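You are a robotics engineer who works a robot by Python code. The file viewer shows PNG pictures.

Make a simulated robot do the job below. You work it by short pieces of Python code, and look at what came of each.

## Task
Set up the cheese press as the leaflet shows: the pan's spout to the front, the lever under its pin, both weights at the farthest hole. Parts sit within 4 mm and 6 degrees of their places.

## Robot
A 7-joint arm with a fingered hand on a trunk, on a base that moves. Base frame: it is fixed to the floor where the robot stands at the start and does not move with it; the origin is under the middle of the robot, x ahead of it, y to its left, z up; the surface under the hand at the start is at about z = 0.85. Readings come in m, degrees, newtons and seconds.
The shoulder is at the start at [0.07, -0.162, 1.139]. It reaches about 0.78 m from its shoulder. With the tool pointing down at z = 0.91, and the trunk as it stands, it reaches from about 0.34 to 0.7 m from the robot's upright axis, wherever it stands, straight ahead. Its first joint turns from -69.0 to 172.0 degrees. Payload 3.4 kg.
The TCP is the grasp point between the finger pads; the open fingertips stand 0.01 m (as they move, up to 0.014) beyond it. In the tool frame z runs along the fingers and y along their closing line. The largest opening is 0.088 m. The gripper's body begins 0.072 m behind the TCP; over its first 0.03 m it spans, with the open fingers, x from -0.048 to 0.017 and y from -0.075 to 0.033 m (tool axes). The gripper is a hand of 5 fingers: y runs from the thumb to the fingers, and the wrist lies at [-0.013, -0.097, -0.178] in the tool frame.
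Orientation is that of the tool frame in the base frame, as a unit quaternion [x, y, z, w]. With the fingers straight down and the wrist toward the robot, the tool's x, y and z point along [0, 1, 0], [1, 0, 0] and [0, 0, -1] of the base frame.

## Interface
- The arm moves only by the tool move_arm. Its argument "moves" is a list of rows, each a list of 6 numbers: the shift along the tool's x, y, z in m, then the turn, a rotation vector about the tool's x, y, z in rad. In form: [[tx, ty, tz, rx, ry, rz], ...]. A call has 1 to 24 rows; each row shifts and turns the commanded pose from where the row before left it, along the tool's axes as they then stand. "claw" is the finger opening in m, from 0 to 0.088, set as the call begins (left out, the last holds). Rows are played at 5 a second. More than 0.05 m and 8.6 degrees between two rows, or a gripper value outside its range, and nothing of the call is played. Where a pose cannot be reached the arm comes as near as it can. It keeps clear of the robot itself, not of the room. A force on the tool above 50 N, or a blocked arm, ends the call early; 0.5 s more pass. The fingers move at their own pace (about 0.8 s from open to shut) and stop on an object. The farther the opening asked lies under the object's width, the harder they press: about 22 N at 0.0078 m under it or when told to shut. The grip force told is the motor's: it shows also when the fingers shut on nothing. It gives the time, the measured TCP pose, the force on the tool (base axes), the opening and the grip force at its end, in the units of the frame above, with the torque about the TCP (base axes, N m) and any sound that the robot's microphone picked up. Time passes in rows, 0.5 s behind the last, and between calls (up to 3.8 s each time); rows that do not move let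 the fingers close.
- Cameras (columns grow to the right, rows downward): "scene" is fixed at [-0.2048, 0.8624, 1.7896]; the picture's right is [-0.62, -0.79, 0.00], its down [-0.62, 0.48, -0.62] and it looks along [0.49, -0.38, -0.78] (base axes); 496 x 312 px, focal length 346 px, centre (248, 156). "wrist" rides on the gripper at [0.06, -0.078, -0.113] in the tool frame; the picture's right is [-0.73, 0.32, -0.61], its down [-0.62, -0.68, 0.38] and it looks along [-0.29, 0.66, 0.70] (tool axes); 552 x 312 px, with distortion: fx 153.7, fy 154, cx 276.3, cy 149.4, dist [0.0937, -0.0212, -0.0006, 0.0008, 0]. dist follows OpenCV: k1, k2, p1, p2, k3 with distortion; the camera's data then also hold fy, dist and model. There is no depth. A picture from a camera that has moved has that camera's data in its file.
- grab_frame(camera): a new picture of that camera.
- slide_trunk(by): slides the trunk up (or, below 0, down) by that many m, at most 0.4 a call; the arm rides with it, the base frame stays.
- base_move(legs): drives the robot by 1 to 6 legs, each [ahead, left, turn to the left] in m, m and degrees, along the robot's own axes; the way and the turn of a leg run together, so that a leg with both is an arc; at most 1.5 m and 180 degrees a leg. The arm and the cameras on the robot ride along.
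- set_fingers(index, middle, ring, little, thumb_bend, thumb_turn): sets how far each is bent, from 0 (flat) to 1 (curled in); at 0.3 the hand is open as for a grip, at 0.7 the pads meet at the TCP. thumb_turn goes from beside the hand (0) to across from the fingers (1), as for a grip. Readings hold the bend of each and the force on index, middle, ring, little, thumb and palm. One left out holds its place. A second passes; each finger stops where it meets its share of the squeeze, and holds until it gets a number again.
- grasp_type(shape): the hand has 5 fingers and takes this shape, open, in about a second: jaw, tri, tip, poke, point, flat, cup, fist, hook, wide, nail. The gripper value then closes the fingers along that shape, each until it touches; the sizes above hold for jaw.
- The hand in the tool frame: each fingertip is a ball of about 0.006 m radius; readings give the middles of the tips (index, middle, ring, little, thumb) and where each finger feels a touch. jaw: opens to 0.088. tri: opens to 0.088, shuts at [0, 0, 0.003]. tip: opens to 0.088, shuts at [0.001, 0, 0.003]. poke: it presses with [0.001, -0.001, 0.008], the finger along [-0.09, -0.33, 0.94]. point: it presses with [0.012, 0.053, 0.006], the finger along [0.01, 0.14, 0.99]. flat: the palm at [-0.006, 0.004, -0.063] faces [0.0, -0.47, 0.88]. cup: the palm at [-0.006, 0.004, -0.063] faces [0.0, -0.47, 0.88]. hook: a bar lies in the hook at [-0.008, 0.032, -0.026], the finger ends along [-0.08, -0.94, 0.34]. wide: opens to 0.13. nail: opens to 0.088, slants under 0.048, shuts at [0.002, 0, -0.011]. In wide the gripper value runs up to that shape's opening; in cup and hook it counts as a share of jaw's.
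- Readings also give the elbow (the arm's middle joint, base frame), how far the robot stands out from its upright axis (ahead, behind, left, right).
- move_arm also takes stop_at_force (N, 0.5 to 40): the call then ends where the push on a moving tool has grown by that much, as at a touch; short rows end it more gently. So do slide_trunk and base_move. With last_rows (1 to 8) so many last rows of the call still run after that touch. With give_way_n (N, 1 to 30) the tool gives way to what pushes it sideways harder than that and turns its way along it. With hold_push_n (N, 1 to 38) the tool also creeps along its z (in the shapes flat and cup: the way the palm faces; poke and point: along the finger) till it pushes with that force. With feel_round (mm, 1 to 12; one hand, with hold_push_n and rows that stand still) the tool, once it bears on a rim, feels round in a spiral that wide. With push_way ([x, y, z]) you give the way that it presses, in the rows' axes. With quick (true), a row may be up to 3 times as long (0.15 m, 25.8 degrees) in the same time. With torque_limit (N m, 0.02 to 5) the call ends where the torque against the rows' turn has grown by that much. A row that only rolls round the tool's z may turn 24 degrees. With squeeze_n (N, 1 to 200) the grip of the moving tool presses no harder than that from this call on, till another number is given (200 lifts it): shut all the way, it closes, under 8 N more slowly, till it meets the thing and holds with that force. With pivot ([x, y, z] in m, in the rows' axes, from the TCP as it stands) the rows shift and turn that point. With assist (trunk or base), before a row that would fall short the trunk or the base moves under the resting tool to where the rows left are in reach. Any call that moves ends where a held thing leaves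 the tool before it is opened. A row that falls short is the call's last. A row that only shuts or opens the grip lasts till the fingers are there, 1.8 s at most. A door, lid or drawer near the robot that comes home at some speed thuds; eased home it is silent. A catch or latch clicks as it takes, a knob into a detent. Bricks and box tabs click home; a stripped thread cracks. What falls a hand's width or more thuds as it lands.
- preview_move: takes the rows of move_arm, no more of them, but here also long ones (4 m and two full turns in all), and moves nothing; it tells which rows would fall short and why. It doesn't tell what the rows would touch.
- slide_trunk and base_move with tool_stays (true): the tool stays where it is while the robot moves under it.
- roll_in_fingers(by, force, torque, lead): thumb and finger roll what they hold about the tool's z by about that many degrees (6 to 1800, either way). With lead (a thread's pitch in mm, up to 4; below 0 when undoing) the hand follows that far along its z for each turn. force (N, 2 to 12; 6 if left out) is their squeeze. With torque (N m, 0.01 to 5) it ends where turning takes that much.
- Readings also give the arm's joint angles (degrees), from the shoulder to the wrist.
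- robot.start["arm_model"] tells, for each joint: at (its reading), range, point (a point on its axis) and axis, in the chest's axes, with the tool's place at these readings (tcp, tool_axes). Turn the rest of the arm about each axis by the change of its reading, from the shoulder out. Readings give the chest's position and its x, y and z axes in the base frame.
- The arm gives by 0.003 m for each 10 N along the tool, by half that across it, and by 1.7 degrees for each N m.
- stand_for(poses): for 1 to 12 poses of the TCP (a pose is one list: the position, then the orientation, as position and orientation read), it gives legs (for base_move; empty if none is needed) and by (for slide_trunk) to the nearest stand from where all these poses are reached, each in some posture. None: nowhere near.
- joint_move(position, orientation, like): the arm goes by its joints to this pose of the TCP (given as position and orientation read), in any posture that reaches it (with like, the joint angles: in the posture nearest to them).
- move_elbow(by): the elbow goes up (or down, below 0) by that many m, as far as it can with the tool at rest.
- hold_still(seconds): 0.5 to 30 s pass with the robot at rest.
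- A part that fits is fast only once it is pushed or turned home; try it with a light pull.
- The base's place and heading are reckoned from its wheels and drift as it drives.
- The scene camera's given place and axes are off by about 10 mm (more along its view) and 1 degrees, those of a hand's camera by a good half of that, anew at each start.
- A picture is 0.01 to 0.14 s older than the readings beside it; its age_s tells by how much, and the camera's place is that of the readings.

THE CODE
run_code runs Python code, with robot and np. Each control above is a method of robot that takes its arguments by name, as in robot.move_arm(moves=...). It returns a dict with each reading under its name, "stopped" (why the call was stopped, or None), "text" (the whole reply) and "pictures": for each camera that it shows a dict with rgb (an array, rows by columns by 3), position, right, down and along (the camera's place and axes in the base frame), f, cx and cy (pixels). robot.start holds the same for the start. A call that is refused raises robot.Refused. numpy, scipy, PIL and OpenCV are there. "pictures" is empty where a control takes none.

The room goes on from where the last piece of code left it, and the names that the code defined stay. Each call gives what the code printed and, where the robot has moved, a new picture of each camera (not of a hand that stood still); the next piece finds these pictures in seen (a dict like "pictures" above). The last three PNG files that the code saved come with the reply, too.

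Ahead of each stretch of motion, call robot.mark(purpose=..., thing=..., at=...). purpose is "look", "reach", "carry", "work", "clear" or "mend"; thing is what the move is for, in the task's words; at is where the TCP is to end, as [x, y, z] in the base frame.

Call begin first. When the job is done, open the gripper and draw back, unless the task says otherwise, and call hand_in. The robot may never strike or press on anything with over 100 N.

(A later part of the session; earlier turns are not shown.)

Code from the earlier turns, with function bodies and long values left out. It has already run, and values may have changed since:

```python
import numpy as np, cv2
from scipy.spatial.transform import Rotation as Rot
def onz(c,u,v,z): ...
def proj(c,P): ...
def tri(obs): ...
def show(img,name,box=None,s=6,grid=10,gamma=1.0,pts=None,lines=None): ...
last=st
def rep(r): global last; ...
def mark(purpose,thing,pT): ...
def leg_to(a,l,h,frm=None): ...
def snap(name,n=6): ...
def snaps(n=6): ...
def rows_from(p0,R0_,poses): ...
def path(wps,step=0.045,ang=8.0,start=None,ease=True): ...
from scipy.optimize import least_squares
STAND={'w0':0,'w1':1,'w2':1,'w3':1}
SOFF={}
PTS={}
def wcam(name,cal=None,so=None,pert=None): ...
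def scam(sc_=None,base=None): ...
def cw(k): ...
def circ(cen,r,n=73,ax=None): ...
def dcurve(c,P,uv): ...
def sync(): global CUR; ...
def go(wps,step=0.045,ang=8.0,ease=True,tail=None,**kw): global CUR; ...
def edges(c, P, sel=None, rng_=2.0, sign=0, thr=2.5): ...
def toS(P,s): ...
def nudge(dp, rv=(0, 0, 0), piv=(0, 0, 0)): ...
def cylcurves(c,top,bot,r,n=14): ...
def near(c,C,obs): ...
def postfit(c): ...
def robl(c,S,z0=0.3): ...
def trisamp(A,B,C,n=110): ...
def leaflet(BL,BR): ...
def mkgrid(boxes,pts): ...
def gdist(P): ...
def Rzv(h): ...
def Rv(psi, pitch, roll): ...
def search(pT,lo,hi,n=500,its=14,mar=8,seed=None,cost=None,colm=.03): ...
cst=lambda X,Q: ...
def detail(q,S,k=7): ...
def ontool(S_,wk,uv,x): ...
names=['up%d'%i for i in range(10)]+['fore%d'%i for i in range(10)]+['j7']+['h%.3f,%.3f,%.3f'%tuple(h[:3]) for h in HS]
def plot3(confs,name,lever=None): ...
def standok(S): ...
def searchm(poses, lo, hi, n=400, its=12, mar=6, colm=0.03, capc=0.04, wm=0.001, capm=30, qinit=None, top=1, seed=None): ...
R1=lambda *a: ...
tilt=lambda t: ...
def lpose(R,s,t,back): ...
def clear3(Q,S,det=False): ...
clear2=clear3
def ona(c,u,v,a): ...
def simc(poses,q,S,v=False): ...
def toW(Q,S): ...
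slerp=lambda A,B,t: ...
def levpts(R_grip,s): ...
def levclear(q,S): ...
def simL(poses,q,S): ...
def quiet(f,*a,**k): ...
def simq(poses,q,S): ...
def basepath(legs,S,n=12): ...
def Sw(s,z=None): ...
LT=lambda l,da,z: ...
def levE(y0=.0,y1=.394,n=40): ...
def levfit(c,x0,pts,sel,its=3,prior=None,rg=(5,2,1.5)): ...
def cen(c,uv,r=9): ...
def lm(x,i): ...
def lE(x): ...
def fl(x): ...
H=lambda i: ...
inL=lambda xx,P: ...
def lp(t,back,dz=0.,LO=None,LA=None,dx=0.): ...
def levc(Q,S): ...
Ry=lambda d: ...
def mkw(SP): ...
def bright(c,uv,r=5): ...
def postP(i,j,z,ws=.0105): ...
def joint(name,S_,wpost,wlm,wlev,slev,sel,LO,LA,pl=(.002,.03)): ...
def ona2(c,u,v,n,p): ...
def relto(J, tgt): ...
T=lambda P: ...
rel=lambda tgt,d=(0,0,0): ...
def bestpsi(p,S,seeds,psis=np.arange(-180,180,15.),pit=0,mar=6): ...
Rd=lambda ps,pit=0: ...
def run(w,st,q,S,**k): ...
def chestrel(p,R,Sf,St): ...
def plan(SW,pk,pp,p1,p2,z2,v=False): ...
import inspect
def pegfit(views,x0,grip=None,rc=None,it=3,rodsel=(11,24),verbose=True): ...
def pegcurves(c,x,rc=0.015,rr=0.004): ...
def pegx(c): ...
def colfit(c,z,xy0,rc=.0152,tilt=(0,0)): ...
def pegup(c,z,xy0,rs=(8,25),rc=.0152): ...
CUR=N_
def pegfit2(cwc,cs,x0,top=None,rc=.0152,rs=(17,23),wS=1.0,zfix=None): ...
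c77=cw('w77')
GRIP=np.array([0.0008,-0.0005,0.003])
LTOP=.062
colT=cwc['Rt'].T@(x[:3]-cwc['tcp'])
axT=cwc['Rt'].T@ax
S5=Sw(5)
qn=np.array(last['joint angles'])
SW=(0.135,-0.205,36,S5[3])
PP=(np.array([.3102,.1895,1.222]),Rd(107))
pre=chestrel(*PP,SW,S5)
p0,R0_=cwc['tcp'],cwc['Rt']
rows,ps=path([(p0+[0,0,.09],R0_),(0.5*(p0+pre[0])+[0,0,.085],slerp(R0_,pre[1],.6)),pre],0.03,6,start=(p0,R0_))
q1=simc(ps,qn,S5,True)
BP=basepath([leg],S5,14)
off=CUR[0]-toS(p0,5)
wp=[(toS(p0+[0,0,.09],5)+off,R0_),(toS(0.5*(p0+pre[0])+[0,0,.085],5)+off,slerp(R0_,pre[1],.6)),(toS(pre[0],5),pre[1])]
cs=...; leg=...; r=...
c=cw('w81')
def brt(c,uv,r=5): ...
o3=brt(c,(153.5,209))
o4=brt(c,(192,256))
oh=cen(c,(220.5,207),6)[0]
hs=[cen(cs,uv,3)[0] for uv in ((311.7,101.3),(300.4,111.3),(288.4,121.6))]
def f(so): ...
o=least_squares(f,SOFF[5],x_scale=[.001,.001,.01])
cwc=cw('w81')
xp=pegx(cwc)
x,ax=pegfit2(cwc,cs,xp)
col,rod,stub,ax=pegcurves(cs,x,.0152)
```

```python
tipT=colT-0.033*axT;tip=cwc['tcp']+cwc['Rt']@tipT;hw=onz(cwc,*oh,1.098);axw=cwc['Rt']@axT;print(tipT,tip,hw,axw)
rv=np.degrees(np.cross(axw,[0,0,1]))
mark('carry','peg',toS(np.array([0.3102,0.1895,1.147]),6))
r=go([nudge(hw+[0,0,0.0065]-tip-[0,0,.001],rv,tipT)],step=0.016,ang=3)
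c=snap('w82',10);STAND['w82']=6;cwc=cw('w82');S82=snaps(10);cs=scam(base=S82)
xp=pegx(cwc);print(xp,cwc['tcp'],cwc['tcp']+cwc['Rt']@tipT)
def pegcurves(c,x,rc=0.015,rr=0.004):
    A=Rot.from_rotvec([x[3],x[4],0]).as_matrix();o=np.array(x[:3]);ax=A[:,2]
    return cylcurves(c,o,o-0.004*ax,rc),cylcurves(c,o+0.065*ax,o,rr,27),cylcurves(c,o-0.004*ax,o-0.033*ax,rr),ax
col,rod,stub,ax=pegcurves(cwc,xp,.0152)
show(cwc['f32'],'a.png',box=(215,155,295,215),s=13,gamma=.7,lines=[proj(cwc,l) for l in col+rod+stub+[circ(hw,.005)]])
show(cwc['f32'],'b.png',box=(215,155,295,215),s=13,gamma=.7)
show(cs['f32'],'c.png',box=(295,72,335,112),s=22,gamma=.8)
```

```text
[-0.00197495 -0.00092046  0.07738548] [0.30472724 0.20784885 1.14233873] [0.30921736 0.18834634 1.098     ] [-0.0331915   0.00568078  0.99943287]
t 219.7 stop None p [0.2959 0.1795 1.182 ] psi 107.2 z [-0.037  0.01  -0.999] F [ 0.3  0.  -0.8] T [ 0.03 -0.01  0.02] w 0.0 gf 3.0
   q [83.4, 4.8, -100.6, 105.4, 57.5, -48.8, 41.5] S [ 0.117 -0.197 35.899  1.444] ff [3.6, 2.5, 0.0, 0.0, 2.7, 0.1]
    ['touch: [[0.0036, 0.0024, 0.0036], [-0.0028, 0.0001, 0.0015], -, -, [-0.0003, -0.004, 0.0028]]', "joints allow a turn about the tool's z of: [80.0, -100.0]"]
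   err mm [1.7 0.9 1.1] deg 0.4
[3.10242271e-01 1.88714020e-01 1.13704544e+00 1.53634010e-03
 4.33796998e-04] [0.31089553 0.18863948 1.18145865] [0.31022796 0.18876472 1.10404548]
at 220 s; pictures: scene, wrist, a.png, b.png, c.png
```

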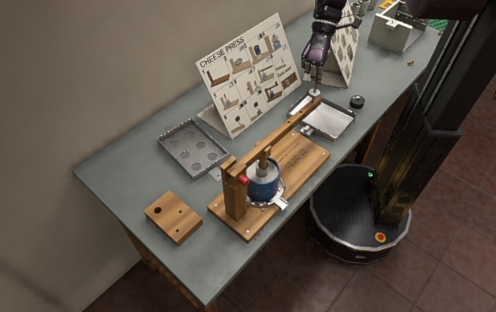

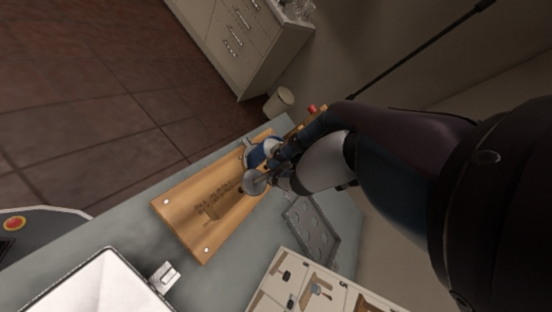

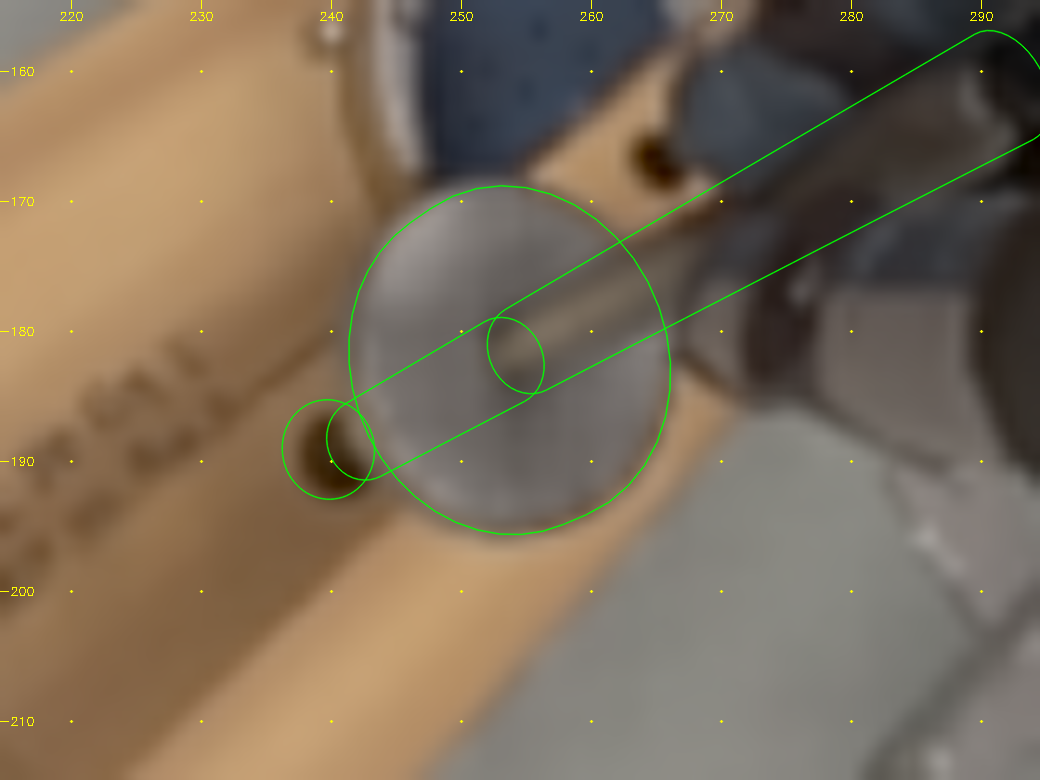

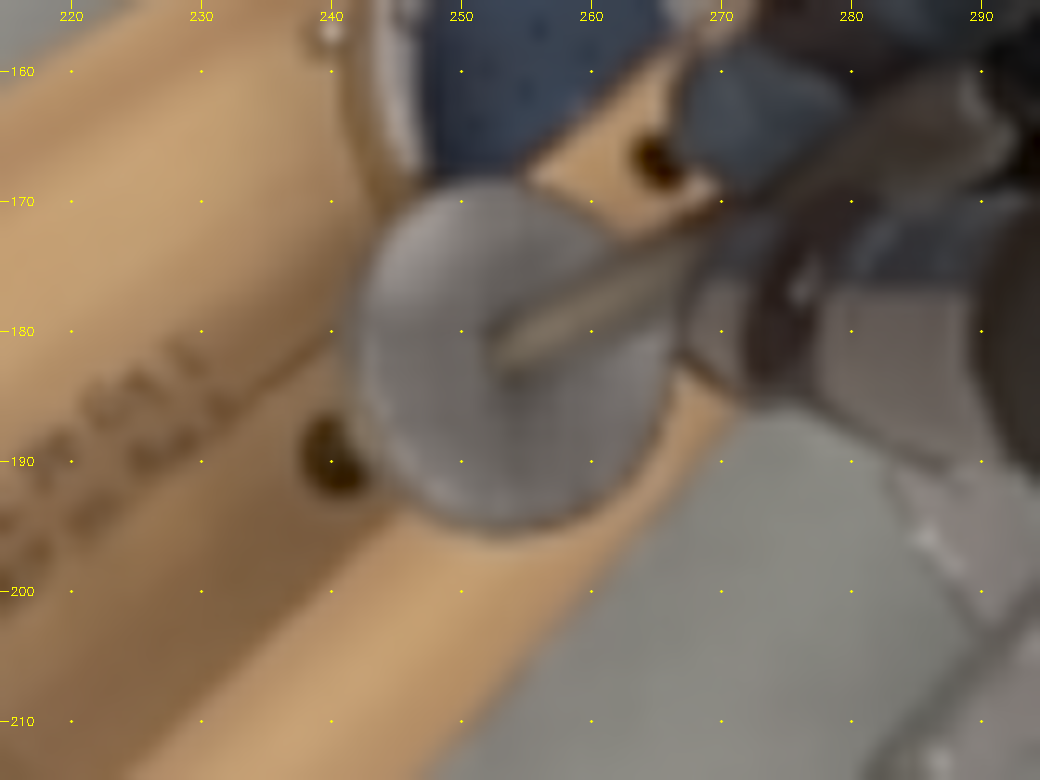

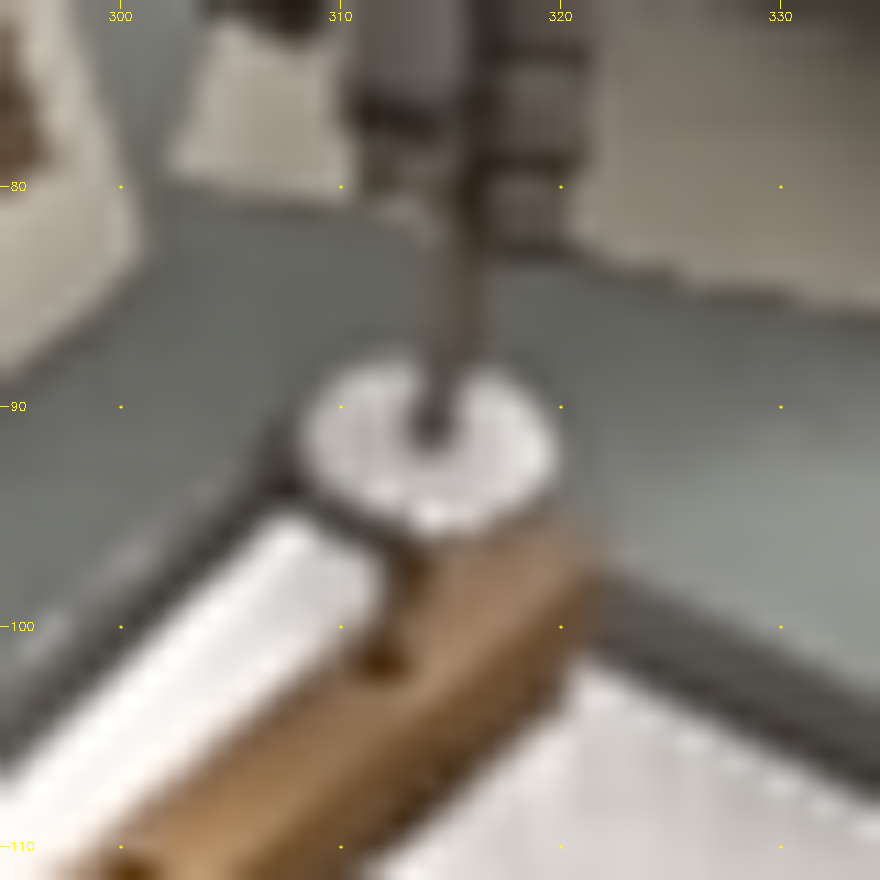

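```python
print(colfit(cs,1.1375,(.310,.189)),onz(cs,311.8,101.5,1.098),onz(cwc,240.7,189.7,1.098))
mark('carry','peg',toS(np.array([0.3102,0.1895,1.147]),6))
A_=nudge((0,0.0003,-0.016))
r=go([A_],step=0.003,ease=False,stop_at_force=2.0)
c=snap('w83',10);STAND['w83']=6;cwc=cw('w83');S83=snaps(10);cs=scam(base=S83)
xp=pegx(cwc);print(xp,cwc['tcp'],cwc['tcp']+cwc['Rt']@tipT)
col,rod,stub,ax=pegcurves(cwc,xp,.0152)
show(cwc['f32'],'a.png',box=(215,155,295,215),s=13,gamma=.7,lines=[proj(cwc,l) for l in col+rod])
show(cs['f32'],'c.png',box=(295,72,335,112),s=22,gamma=.8)
```

```text
(array([0.31  , 0.189 , 1.1375]), np.float64(0.74), array([[313.16,  91.11]])) [0.30846461 0.18838815 1.098     ] [0.31069344 0.18873919 1.098     ]
t 221.5 stop None p [0.2969 0.1817 1.1667] psi 107.2 z [-0.037  0.01  -0.999] F [0.  0.2 0.1] T [ 0.01 -0.   -0.01] w 0.0 gf 2.6
   q [81.4, 4.6, -101.6, 104.1, 55.6, -47.8, 41.2] S [ 0.117 -0.197 35.899  1.444] ff [3.5, 2.5, 0.1, 0.0, 2.7, 0.0]
    ['touch: [[0.0037, 0.002, 0.0038], [-0.0032, -0.0002, 0.0017], -, -, [0.0007, -0.004, 0.0019]]', "joints allow a turn about the tool's z of: [80.0, -100.0]"]
   err mm [2.7 2.9 1.8] deg 0.4
[3.10396060e-01 1.89487461e-01 1.12113218e+00 1.37395852e-03
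 3.72245173e-04] [0.31104659 0.18942077 1.16554544] [0.31038378 0.1895328  1.08813221]
at 221 s; pictures: scene, wrist, a.png, c.png
```

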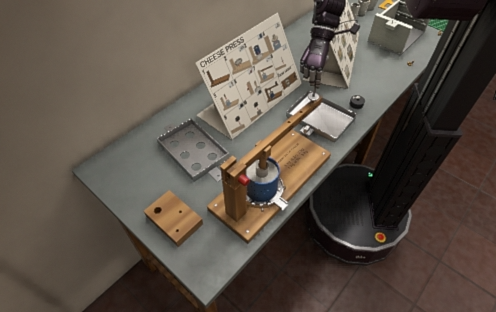

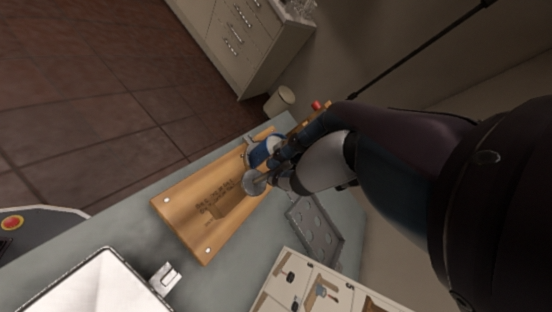

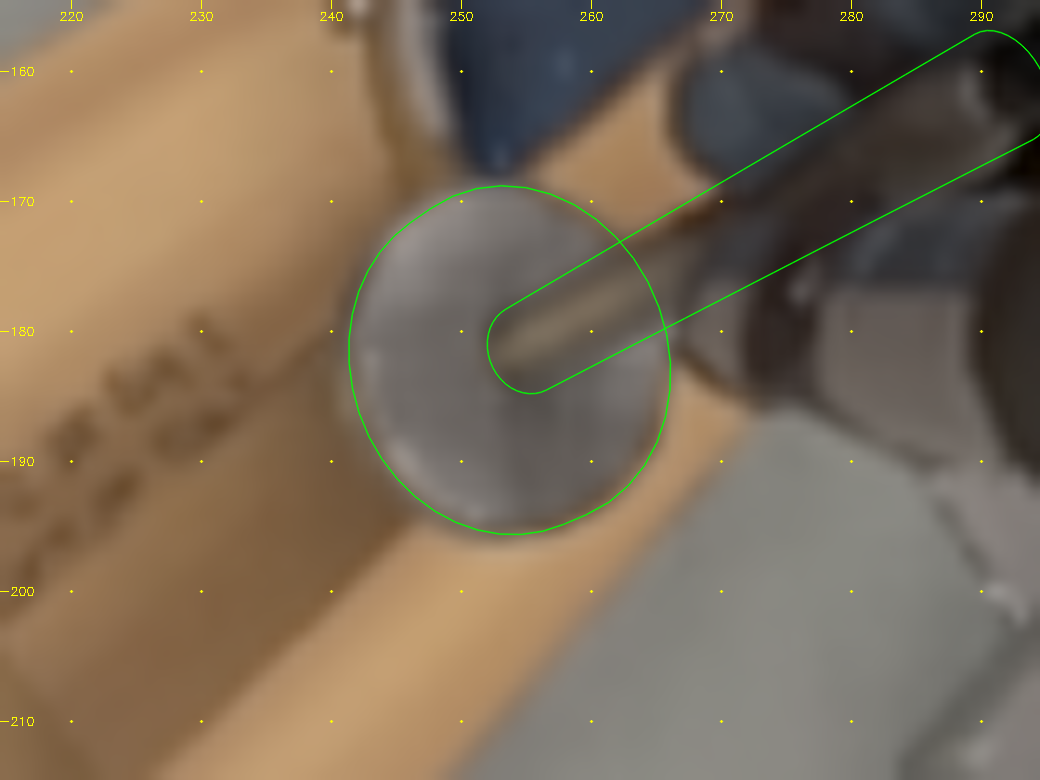

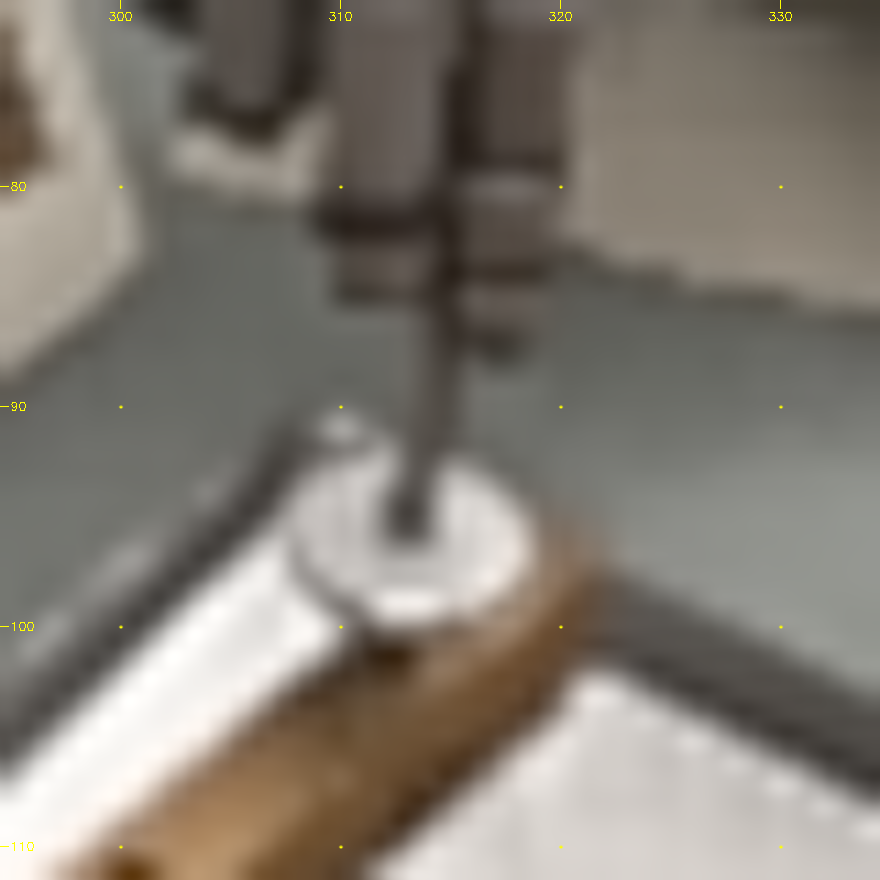

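```python
A_=nudge((-0.0003,-0.0003,-0.021))
r=go([A_],step=0.0045,ease=False,stop_at_force=2.0)
c=snap('w84',10);STAND['w84']=6;cwc=cw('w84');S84=snaps(10);cs=scam(base=S84)
xp=pegx(cwc);print(xp,cwc['tcp'],cwc['tcp']+cwc['Rt']@tipT)
col,rod,stub,ax=pegcurves(cwc,xp,.0152)
show(cwc['f32'],'a.png',box=(215,155,295,215),s=13,gamma=.7,lines=[proj(cwc,l) for l in col+rod])
show(cs['f32'],'c.png',box=(295,78,335,118),s=22,gamma=.8)
```

```text
t 223.3 stop stopped in row 5: the force on the tool changed by as much as was asked; the commanded pose now lies on the row's line, as far along as the tool got p [0.2946 0.1802 1.148 ] psi 107.2 z [-0.037  0.01  -0.999] F [-0.2  0.1  0.3] T [-0.   -0.02 -0.02] w 0.0 gf 2.9
   q [78.8, 4.4, -102.7, 102.7, 53.1, -46.9, 41.0] S [ 0.117 -0.197 35.899  1.444] ff [3.8, 2.6, 0.0, 0.0, 2.8, 0.1]
    ['touch: [[0.0043, 0.0025, 0.0043], [-0.0031, 0.0002, 0.0014], -, -, [-0.0004, -0.0036, 0.0022]]', "joints allow a turn about the tool's z of: [80.0, -20.0]", "stopped in row 5: the force on the tool changed by as much as was asked; the commanded pose now lies on the row's line, as far along as the tool got"]
   err mm [0.7 1.7 4.1] deg 0.4
[0.30981883 0.18879074 1.10262984 0.00177064 0.00175811] [0.31053091 0.18870592 1.14704212] [0.30976082 0.18884918 1.06962994]
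at 223 s; pictures: scene, wrist, a.png, c.png
```

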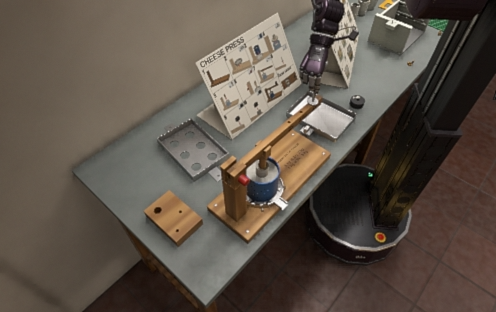

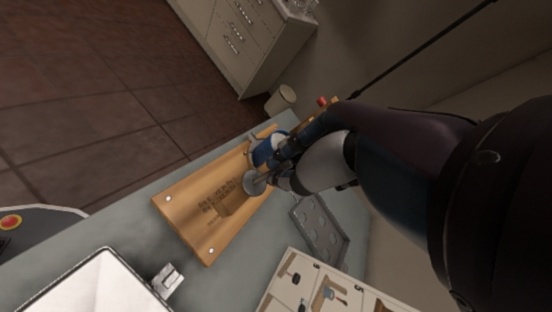

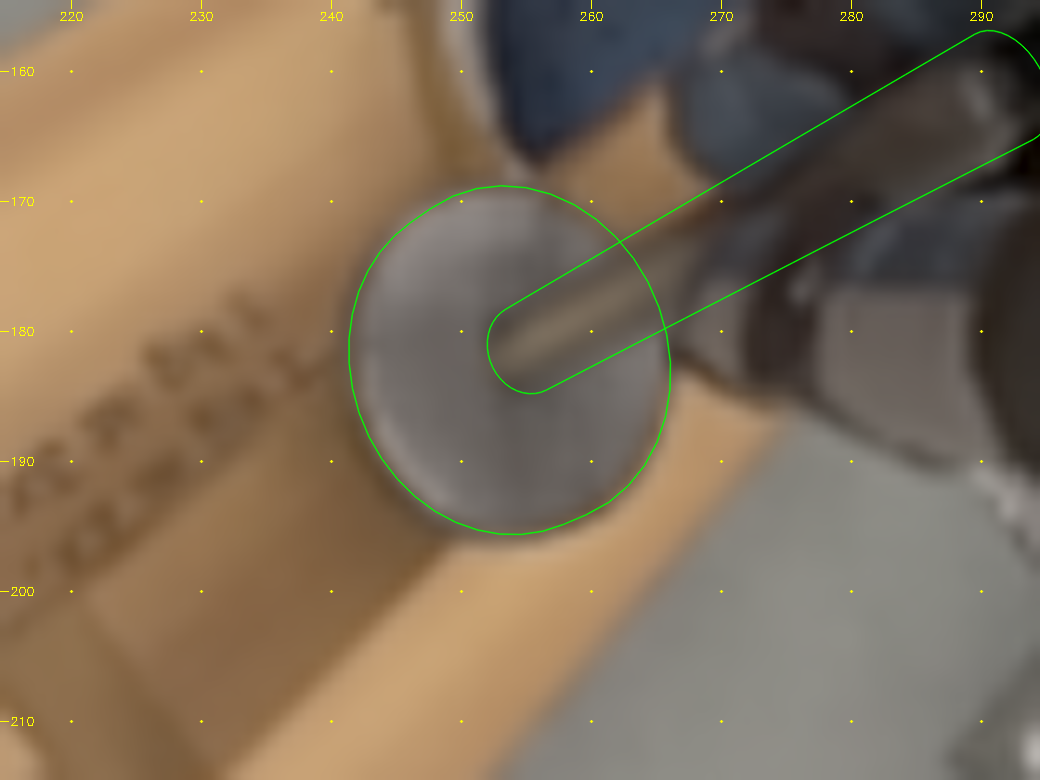

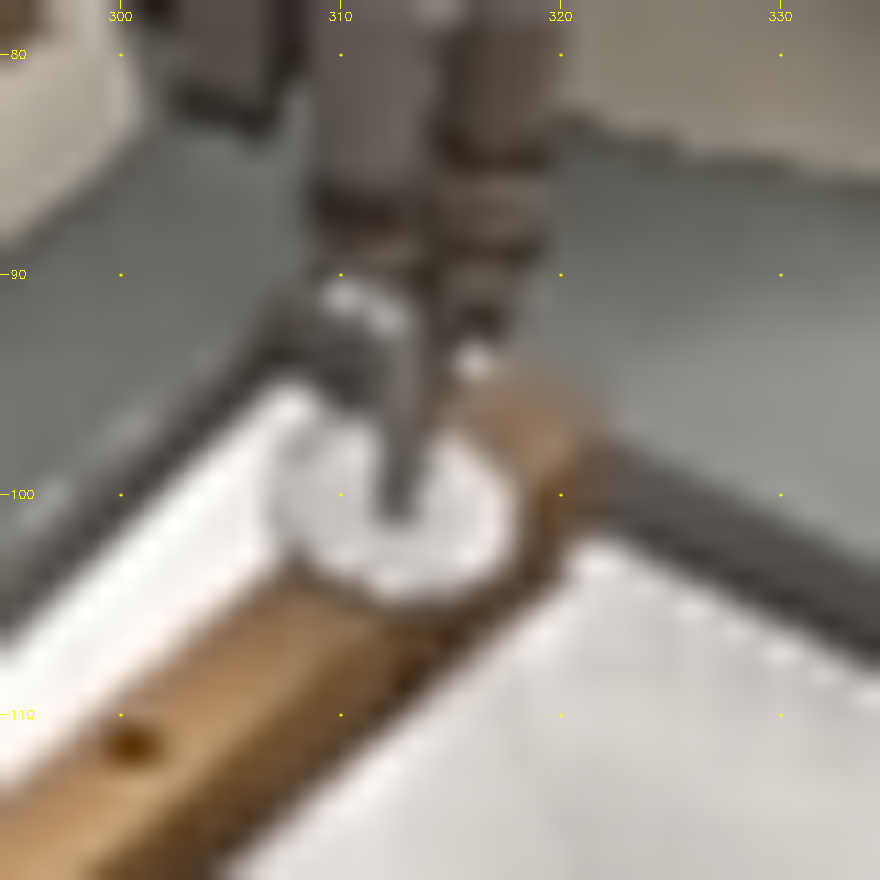

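```python
S6=Sw(6);qn=np.array(last['joint angles']);p0,R0_=cwc['tcp'],cwc['Rt'];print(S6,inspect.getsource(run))
W1=np.array([.2975,-.1605,.867])
for p1 in (85,92,100,107,115,125):
    w=[(p0+[0,0,.042],R0_),(np.array([.33,.08,1.17]),slerp(R0_,Rd(p1),.4)),(np.array([.325,-.09,1.06]),slerp(R0_,Rd(p1),.85)),(W1+[0,0,.07],Rd(p1)),(W1,Rd(p1))]
    rows,ps=path(w,0.04,7,start=(p0,R0_));print(p1,end=' ');IGN=True;simc(ps,qn,S6)
p1=107
w=[(p0+[0,0,.042],R0_),(np.array([.33,.08,1.17]),slerp(R0_,Rd(p1),.4)),(np.array([.325,-.09,1.06]),slerp(R0_,Rd(p1),.85)),(W1+[0,0,.07],Rd(p1)),(W1,Rd(p1))]
rows,ps=path(w,0.04,7,start=(p0,R0_));simc(ps,qn,S6,True)
print(robot.preview_move(moves=rows)['text'])
```

```text
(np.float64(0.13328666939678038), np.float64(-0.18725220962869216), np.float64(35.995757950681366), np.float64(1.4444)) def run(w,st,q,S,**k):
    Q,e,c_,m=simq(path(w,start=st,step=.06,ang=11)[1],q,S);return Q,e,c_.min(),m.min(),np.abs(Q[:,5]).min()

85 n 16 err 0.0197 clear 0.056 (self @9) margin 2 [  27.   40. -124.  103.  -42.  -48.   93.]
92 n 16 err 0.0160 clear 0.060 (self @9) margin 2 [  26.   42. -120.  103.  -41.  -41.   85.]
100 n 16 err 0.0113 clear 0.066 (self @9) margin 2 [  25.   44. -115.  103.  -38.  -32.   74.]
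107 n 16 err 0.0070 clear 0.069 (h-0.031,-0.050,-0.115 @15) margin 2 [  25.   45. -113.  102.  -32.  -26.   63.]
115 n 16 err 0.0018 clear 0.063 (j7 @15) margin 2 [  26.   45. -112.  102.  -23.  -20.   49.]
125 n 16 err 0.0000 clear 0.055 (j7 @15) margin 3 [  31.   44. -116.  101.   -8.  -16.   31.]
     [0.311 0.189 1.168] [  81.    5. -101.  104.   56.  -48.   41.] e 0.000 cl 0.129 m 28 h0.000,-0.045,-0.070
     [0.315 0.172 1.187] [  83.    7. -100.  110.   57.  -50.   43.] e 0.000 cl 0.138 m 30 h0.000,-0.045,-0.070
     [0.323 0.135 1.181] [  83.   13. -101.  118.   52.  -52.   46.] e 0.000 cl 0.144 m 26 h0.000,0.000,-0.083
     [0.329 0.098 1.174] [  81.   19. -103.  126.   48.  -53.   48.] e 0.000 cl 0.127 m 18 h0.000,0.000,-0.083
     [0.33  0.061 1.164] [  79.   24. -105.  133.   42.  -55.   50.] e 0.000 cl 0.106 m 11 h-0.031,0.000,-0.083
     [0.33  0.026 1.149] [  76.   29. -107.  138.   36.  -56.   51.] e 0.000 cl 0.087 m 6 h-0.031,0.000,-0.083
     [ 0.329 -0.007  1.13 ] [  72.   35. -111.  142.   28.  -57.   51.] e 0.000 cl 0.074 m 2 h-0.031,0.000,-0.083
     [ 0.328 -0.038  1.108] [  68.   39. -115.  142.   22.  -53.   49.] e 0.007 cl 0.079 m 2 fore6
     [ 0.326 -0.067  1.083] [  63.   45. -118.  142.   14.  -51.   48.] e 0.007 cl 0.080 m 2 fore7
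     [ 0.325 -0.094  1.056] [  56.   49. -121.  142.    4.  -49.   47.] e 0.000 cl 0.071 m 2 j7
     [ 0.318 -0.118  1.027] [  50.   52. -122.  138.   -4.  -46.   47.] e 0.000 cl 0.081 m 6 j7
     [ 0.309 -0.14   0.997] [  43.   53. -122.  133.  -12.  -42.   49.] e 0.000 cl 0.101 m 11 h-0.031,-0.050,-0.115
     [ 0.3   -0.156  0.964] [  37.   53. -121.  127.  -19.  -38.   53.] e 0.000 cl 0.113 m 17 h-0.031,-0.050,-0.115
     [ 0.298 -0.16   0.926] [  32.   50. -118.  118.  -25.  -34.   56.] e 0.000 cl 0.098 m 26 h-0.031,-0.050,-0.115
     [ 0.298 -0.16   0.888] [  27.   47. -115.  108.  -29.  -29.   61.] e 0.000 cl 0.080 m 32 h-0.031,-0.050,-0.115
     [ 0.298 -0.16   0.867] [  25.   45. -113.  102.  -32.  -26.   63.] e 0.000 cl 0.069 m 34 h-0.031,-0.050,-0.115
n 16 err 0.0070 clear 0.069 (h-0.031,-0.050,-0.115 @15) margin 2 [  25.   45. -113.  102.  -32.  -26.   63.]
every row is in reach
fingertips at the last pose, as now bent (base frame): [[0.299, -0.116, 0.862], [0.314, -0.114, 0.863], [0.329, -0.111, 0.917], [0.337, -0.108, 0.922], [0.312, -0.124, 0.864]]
at 223 s; pictures: scene, wrist
```

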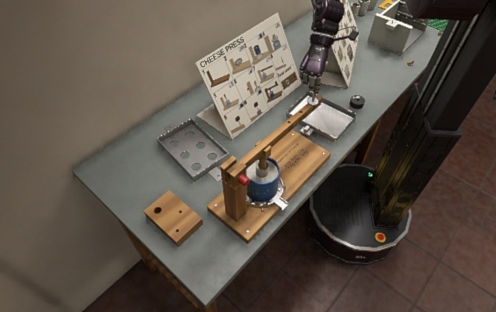

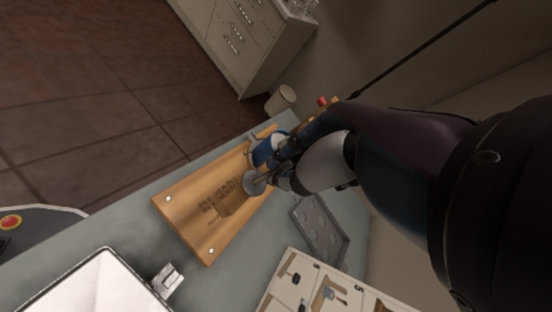

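```python
for p1 in (100,107):
  for v1,v2 in (((.335,.085,1.145),(.335,-.04,1.02)),((.345,.085,1.145),(.35,-.04,1.01)),((.335,.09,1.14),(.34,-.02,1.0))):
    w=[(p0+[0,0,.040],R0_),(np.array(v1),slerp(R0_,Rd(p1),.4)),(np.array(v2),slerp(R0_,Rd(p1),.85)),(W1+[0,0.01,.07],Rd(p1))]
    rows,ps=path(w,0.04,7,start=(p0,R0_));print(p1,v1,v2,end=' ');IGN=False;simc(ps,qn,S6)
p1=100
w=[(p0+[0,0,.040],R0_),(np.array((.335,.085,1.145)),slerp(R0_,Rd(p1),.4)),(np.array((.34,-.03,1.01)),slerp(R0_,Rd(p1),.85)),(W1+[0,0.0,.06],Rd(p1))]
rows,ps=path(w,0.02,7,start=(p0,R0_));simc(ps,qn,S6,True);print(names)
```

```text
100 (0.335, 0.085, 1.145) (0.335, -0.04, 1.02) n 13 err 0.0000 clear 0.063 (h-0.008,0.024,0.003 @3) margin 12 [  31.   50. -117.  121.  -26.  -41.   61.]
100 (0.345, 0.085, 1.145) (0.35, -0.04, 1.01) n 14 err 0.0000 clear 0.064 (h0.008,0.024,0.003 @3) margin 14 [  28.   50. -114.  121.  -24.  -40.   59.]
100 (0.335, 0.09, 1.14) (0.34, -0.02, 1.0) n 14 err 0.0000 clear 0.058 (h-0.008,0.024,0.003 @3) margin 16 [  29.   50. -115.  121.  -25.  -40.   60.]
107 (0.335, 0.085, 1.145) (0.335, -0.04, 1.02) n 13 err 0.0000 clear 0.063 (h-0.008,0.024,0.003 @3) margin 13 [  32.   50. -116.  120.  -20.  -35.   52.]
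107 (0.345, 0.085, 1.145) (0.35, -0.04, 1.01) n 14 err 0.0000 clear 0.064 (h0.008,0.024,0.003 @3) margin 15 [  30.   51. -114.  120.  -18.  -35.   49.]
107 (0.335, 0.09, 1.14) (0.34, -0.02, 1.0) n 14 err 0.0000 clear 0.058 (h-0.008,0.024,0.003 @3) margin 17 [  31.   51. -115.  120.  -19.  -35.   50.]
     [0.311 0.189 1.158] [  80.    4. -102.  104.   55.  -48.   41.] e 0.000 cl 0.060 m 27 h0.000,-0.025,0.002
     [0.311 0.189 1.178] [  82.    5. -101.  105.   57.  -49.   41.] e 0.000 cl 0.080 m 28 h0.000,-0.025,0.002
     [0.313 0.179 1.184] [  83.    6. -100.  108.   56.  -50.   43.] e 0.000 cl 0.087 m 29 h0.000,-0.025,0.002
     [0.318 0.161 1.178] [  82.    9. -101.  112.   54.  -51.   45.] e 0.000 cl 0.081 m 30 h-0.008,0.024,0.003
     [0.323 0.143 1.171] [  81.   12. -102.  116.   51.  -52.   47.] e 0.000 cl 0.074 m 28 h-0.008,0.024,0.003
     [0.328 0.125 1.164] [  80.   15. -103.  119.   48.  -52.   48.] e 0.000 cl 0.068 m 25 h-0.008,0.024,0.003
     [0.332 0.108 1.157] [  79.   18. -104.  123.   45.  -53.   50.] e 0.000 cl 0.063 m 21 h-0.008,0.024,0.003
     [0.334 0.09  1.148] [  77.   21. -105.  126.   42.  -54.   51.] e 0.000 cl 0.064 m 18 h-0.008,0.024,0.003
     [0.336 0.074 1.137] [  75.   23. -106.  128.   38.  -54.   52.] e 0.000 cl 0.069 m 16 h-0.008,0.024,0.003
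     [0.337 0.06  1.123] [  73.   25. -107.  129.   34.  -55.   52.] e 0.000 cl 0.070 m 15 h-0.008,0.036,-0.012
     [0.338 0.047 1.108] [  70.   27. -109.  130.   30.  -54.   52.] e 0.000 cl 0.075 m 14 h-0.008,0.036,-0.012
     [0.338 0.035 1.093] [  68.   29. -110.  130.   26.  -54.   52.] e 0.000 cl 0.083 m 14 h-0.008,0.040,-0.030
     [0.339 0.024 1.076] [  65.   31. -111.  130.   22.  -53.   52.] e 0.000 cl 0.091 m 14 h-0.008,0.040,-0.030
     [0.339 0.013 1.06 ] [  62.   32. -112.  129.   19.  -52.   52.] e 0.000 cl 0.102 m 15 h-0.008,0.040,-0.030
     [3.400e-01 1.000e-03 1.044e+00] [  59.   34. -113.  128.   15.  -51.   53.] e 0.000 cl 0.113 m 16 h-0.008,0.040,-0.030
     [ 0.34  -0.011  1.029] [  57.   35. -114.  127.   11.  -49.   53.] e 0.000 cl 0.105 m 17 fore5
     [ 0.34  -0.025  1.015] [  54.   37. -115.  126.    8.  -48.   53.] e 0.000 cl 0.098 m 18 fore5
     [ 0.34  -0.04   1.002] [  52.   39. -116.  126.    4.  -46.   53.] e 0.000 cl 0.093 m 18 fore6
     [ 0.337 -0.055  0.99 ] [  49.   41. -116.  125.    0.  -45.   54.] e 0.000 cl 0.091 m 19 fore7
     [ 0.334 -0.071  0.978] [  46.   43. -116.  124.   -4.  -44.   54.] e 0.000 cl 0.091 m 20 fore7
     [ 0.329 -0.087  0.968] [  43.   45. -116.  123.   -8.  -43.   55.] e 0.000 cl 0.091 m 21 h-0.008,0.024,0.003
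     [ 0.323 -0.103  0.957] [  39.   46. -116.  122.  -12.  -42.   56.] e 0.000 cl 0.080 m 22 h-0.008,0.024,0.003
     [ 0.316 -0.119  0.948] [  36.   48. -116.  121.  -16.  -41.   57.] e 0.000 cl 0.073 m 23 h-0.008,0.024,0.003
     [ 0.309 -0.135  0.939] [  33.   49. -116.  120.  -21.  -40.   59.] e 0.000 cl 0.070 m 24 h-0.008,0.024,0.003
     [ 0.302 -0.151  0.931] [  29.   50. -115.  119.  -25.  -39.   61.] e 0.000 cl 0.073 m 25 h-0.008,0.024,0.003
     [ 0.298 -0.16   0.927] [  27.   51. -115.  118.  -28.  -38.   62.] e 0.000 cl 0.077 m 26 h-0.008,0.024,0.003
n 26 err 0.0000 clear 0.060 (h0.000,-0.025,0.002 @0) margin 14 [  27.   51. -115.  118.  -28.  -38.   62.]
['up0', 'up1', 'up2', 'up3', 'up4', 'up5', 'up6', 'up7', 'up8', 'up9', 'fore0', 'fore1', 'fore2', 'fore3', 'fore4', 'fore5', 'fore6', 'fore7', 'fore8', 'fore9', 'j7', 'h0.008,0.024,0.003', 'h-0.008,0.024,0.003', 'h0.000,-0.025,0.002', 'h0.010,0.036,-0.012', 'h0.010,0.040,-0.030', 'h0.010,0.035,-0.048', 'h0.010,0.028,-0.066', 'h-0.008,0.036,-0.012', 'h-0.008,0.040,-0.030', 'h-0.008,0.035,-0.048', 'h-0.008,0.028,-0.066', 'h-0.024,0.020,-0.066', 'h-0.023,0.015,-0.045', 'h-0.022,0.009,-0.024', 'h-0.021,-0.008,-0.036', 'h-0.038,0.013,-0.067', 'h-0.034,0.008,-0.039', 'h-0.032,-0.008,-0.045', 'h-0.031,-0.050,-0.115', 'h-0.031,-0.025,-0.098', 'h-0.031,0.000,-0.083', 'h0.000,-0.050,-0.115', 'h0.000,-0.025,-0.098', 'h0.000,0.000,-0.083', 'h0.000,-0.033,-0.018', 'h0.000,-0.038,-0.040', 'h0.000,-0.045,-0.070', 'h0.059,-0.087,-0.116', 'h0.035,-0.078,-0.122', 'h-0.013,-0.064,-0.134']
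at 223 s; pictures: none, as the robot has not moved
```

```python
p1=103
mark('clear','peg',toS(p0+[0,0,.04],6))
sync();pc,Rc=CUR
up=[(pc+[0,0,dz],Rc) for dz in (0,0,0.004,0.018,0.036)]
r=rep(robot.move_arm(moves=rows_from(pc,Rc,up),claw=0.076,squeeze_n=200));CUR=up[-1]
c=snap('w85',8);STAND['w85']=6;cwc=cw('w85');S85=snaps(8);cs=scam(base=S85)
pg,e=pegup(cwc,1.102,(.310,.189));print(pg,e,cwc['tcp'])
x,ax,obs=pegfit([(cwc,1,(8,26)),(cs,1,None)],np.r_[pg,0,0],rc=.0152)
col,rod,stub,ax=pegcurves(cwc,np.r_[pg,0,0],.0152)
show(cwc['f32'],'a.png',box=(205,150,305,230),s=11,gamma=.7,lines=[proj(cwc,l) for l in col+rod])
col,rod,stub,ax=pegcurves(cs,np.r_[pg,0,0],.0152)
show(cs['f32'],'c.png',box=(295,70,335,115),s=20,gamma=.8)
```

```text
t 225.8 stop None p [0.2949 0.1804 1.183 ] psi 107.2 z [-0.037  0.01  -0.999] F [ 0.5  0.1 -0.2] T [-0.04 -0.03  0.03] w 0.0746 gf 0.1
   q [82.7, 4.7, -99.8, 105.4, 57.3, -49.6, 41.1] S [ 0.117 -0.197 35.899  1.444] ff [0.0, 0.1, 0.0, 0.0, 0.1, 0.1]
    ["joints allow a turn about the tool's z of: [80.0, -100.0]"]
[0.30893495 0.18717182 1.102     ] 0.4234070176026639 [0.30861422 0.18801701 1.17936444]
collar [0.3091 0.1868 1.1023] ax [0.008 0.075 0.997] tilt 4.3 rc 0.0152 tip [0.3089 0.1847 1.0744] rms 0.48
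at 226 s; pictures: scene, wrist, a.png, c.png
```

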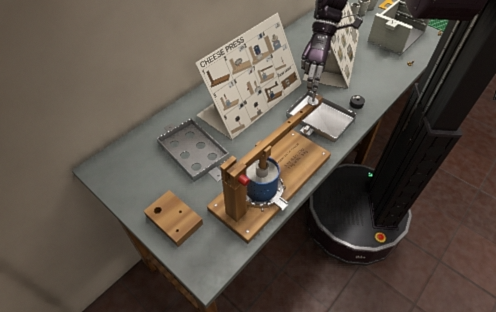

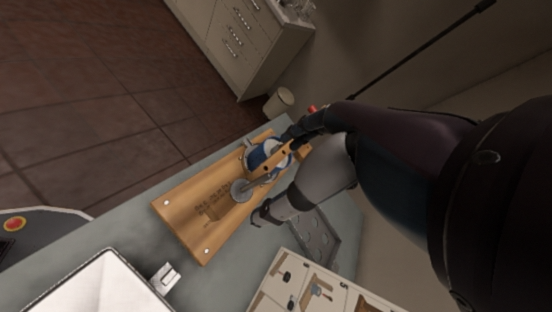

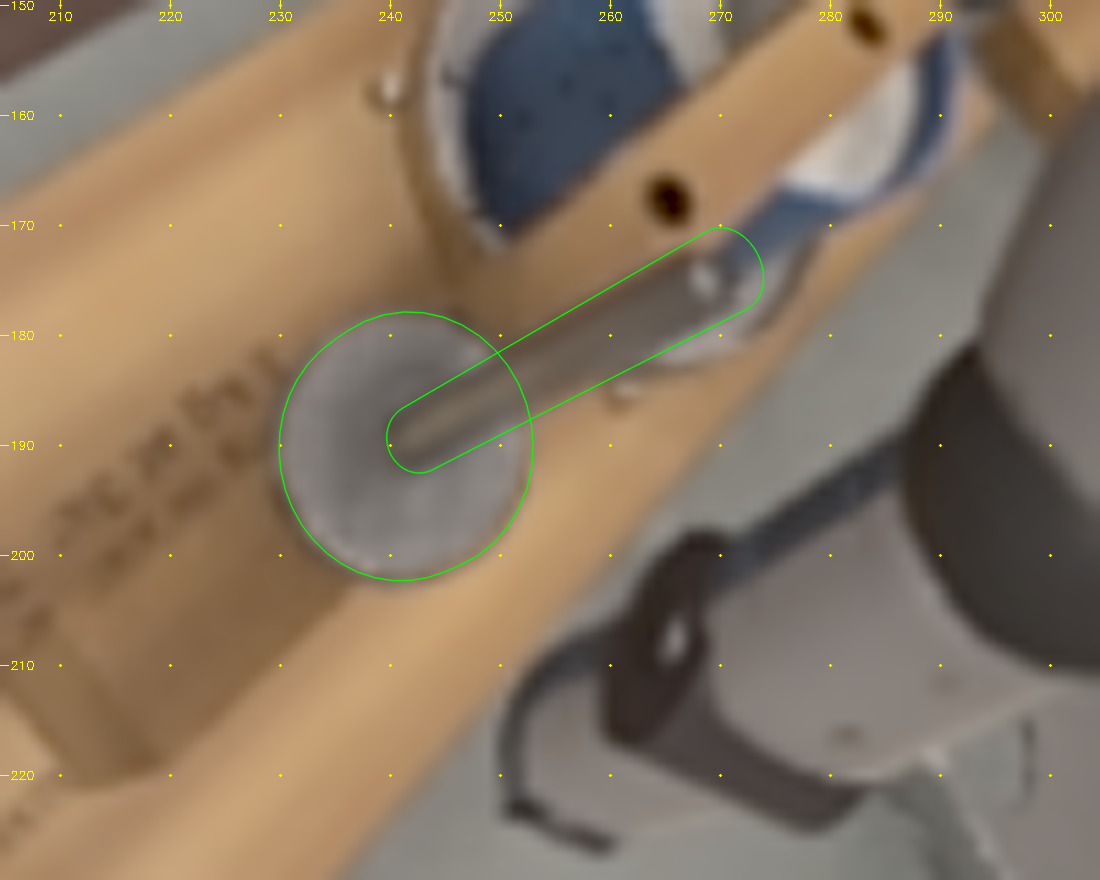

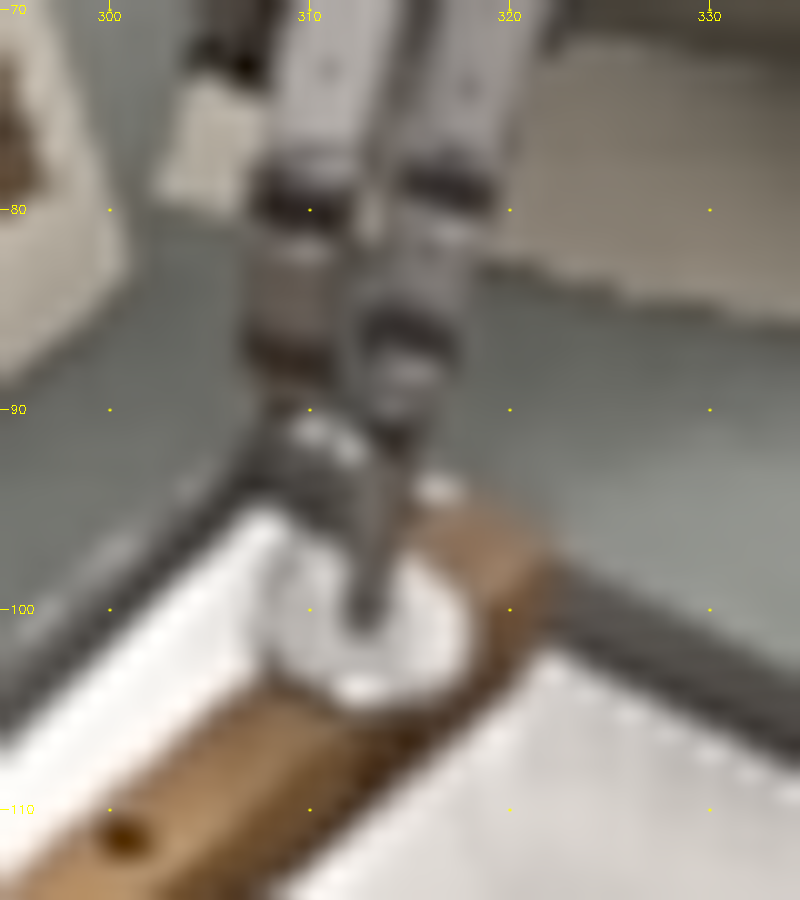

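```python
p0,R0_=cwc['tcp'],cwc['Rt'];qn=np.array(last['joint angles'])
w=[(np.array([.311,.17,1.196]),slerp(R0_,Rd(p1),.1)),(np.array([.322,.125,1.188]),slerp(R0_,Rd(p1),.3)),(np.array((.337,.055,1.115)),slerp(R0_,Rd(p1),.55)),(np.array((.34,-.035,1.005)),slerp(R0_,Rd(p1),.85)),(W1+[0,0.0,.058],Rd(p1))]
rows,ps=path(w,0.04,7,start=(p0,R0_));simc(ps,qn,S6)
mark('reach','first weight',toS(W1,6))
r=go([(toS(p,6),R) for p,R in w],step=0.04,ang=7)
c=snap('w86',8);STAND['w86']=6;cwc=cw('w86');S86=snaps(8);cs=scam(base=S86)
cv=cylcurves(cwc,np.r_[W1[:2],.876],np.r_[W1[:2],.852],.028)+[circ(np.r_[W1[:2],.876],.028),circ(np.r_[W1[:2],.876],.006)]
show(cwc['f32'],'a.png',box=(190,140,310,240),s=9,gamma=.6,lines=[proj(cwc,l) for l in cv])
show(cwc['f32'],'b.png',box=(190,140,310,240),s=9,gamma=.6)
show(cs['f32'],'c.png',box=(295,70,385,125),s=11,gamma=.8)
```

```text
n 13 err 0.0000 clear 0.069 (h-0.008,0.024,0.003 @11) margin 15 [  28.   51. -114.  118.  -26.  -36.   58.]
t 229.4 stop None p [ 0.2837 -0.1695  0.9238] psi 102.8 z [ 0.006  0.008 -1.   ] F [-1.2 -0.4  0.8] T [-0.02  0.   -0.02] w 0.0746 gf 0.0
   q [28.0, 51.1, -113.7, 117.9, -25.5, -35.5, 57.5] S [ 0.114 -0.198 35.895  1.443] ff [0.1, 0.0, 0.0, 0.0, 0.0, 0.0]
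    ["joints allow a turn about the tool's z of: [100.0, -50.0]"]
   err mm [ 2.5  0.8 -1.2] deg 0.6
at 229 s; pictures: scene, wrist, a.png, b.png, c.png
```

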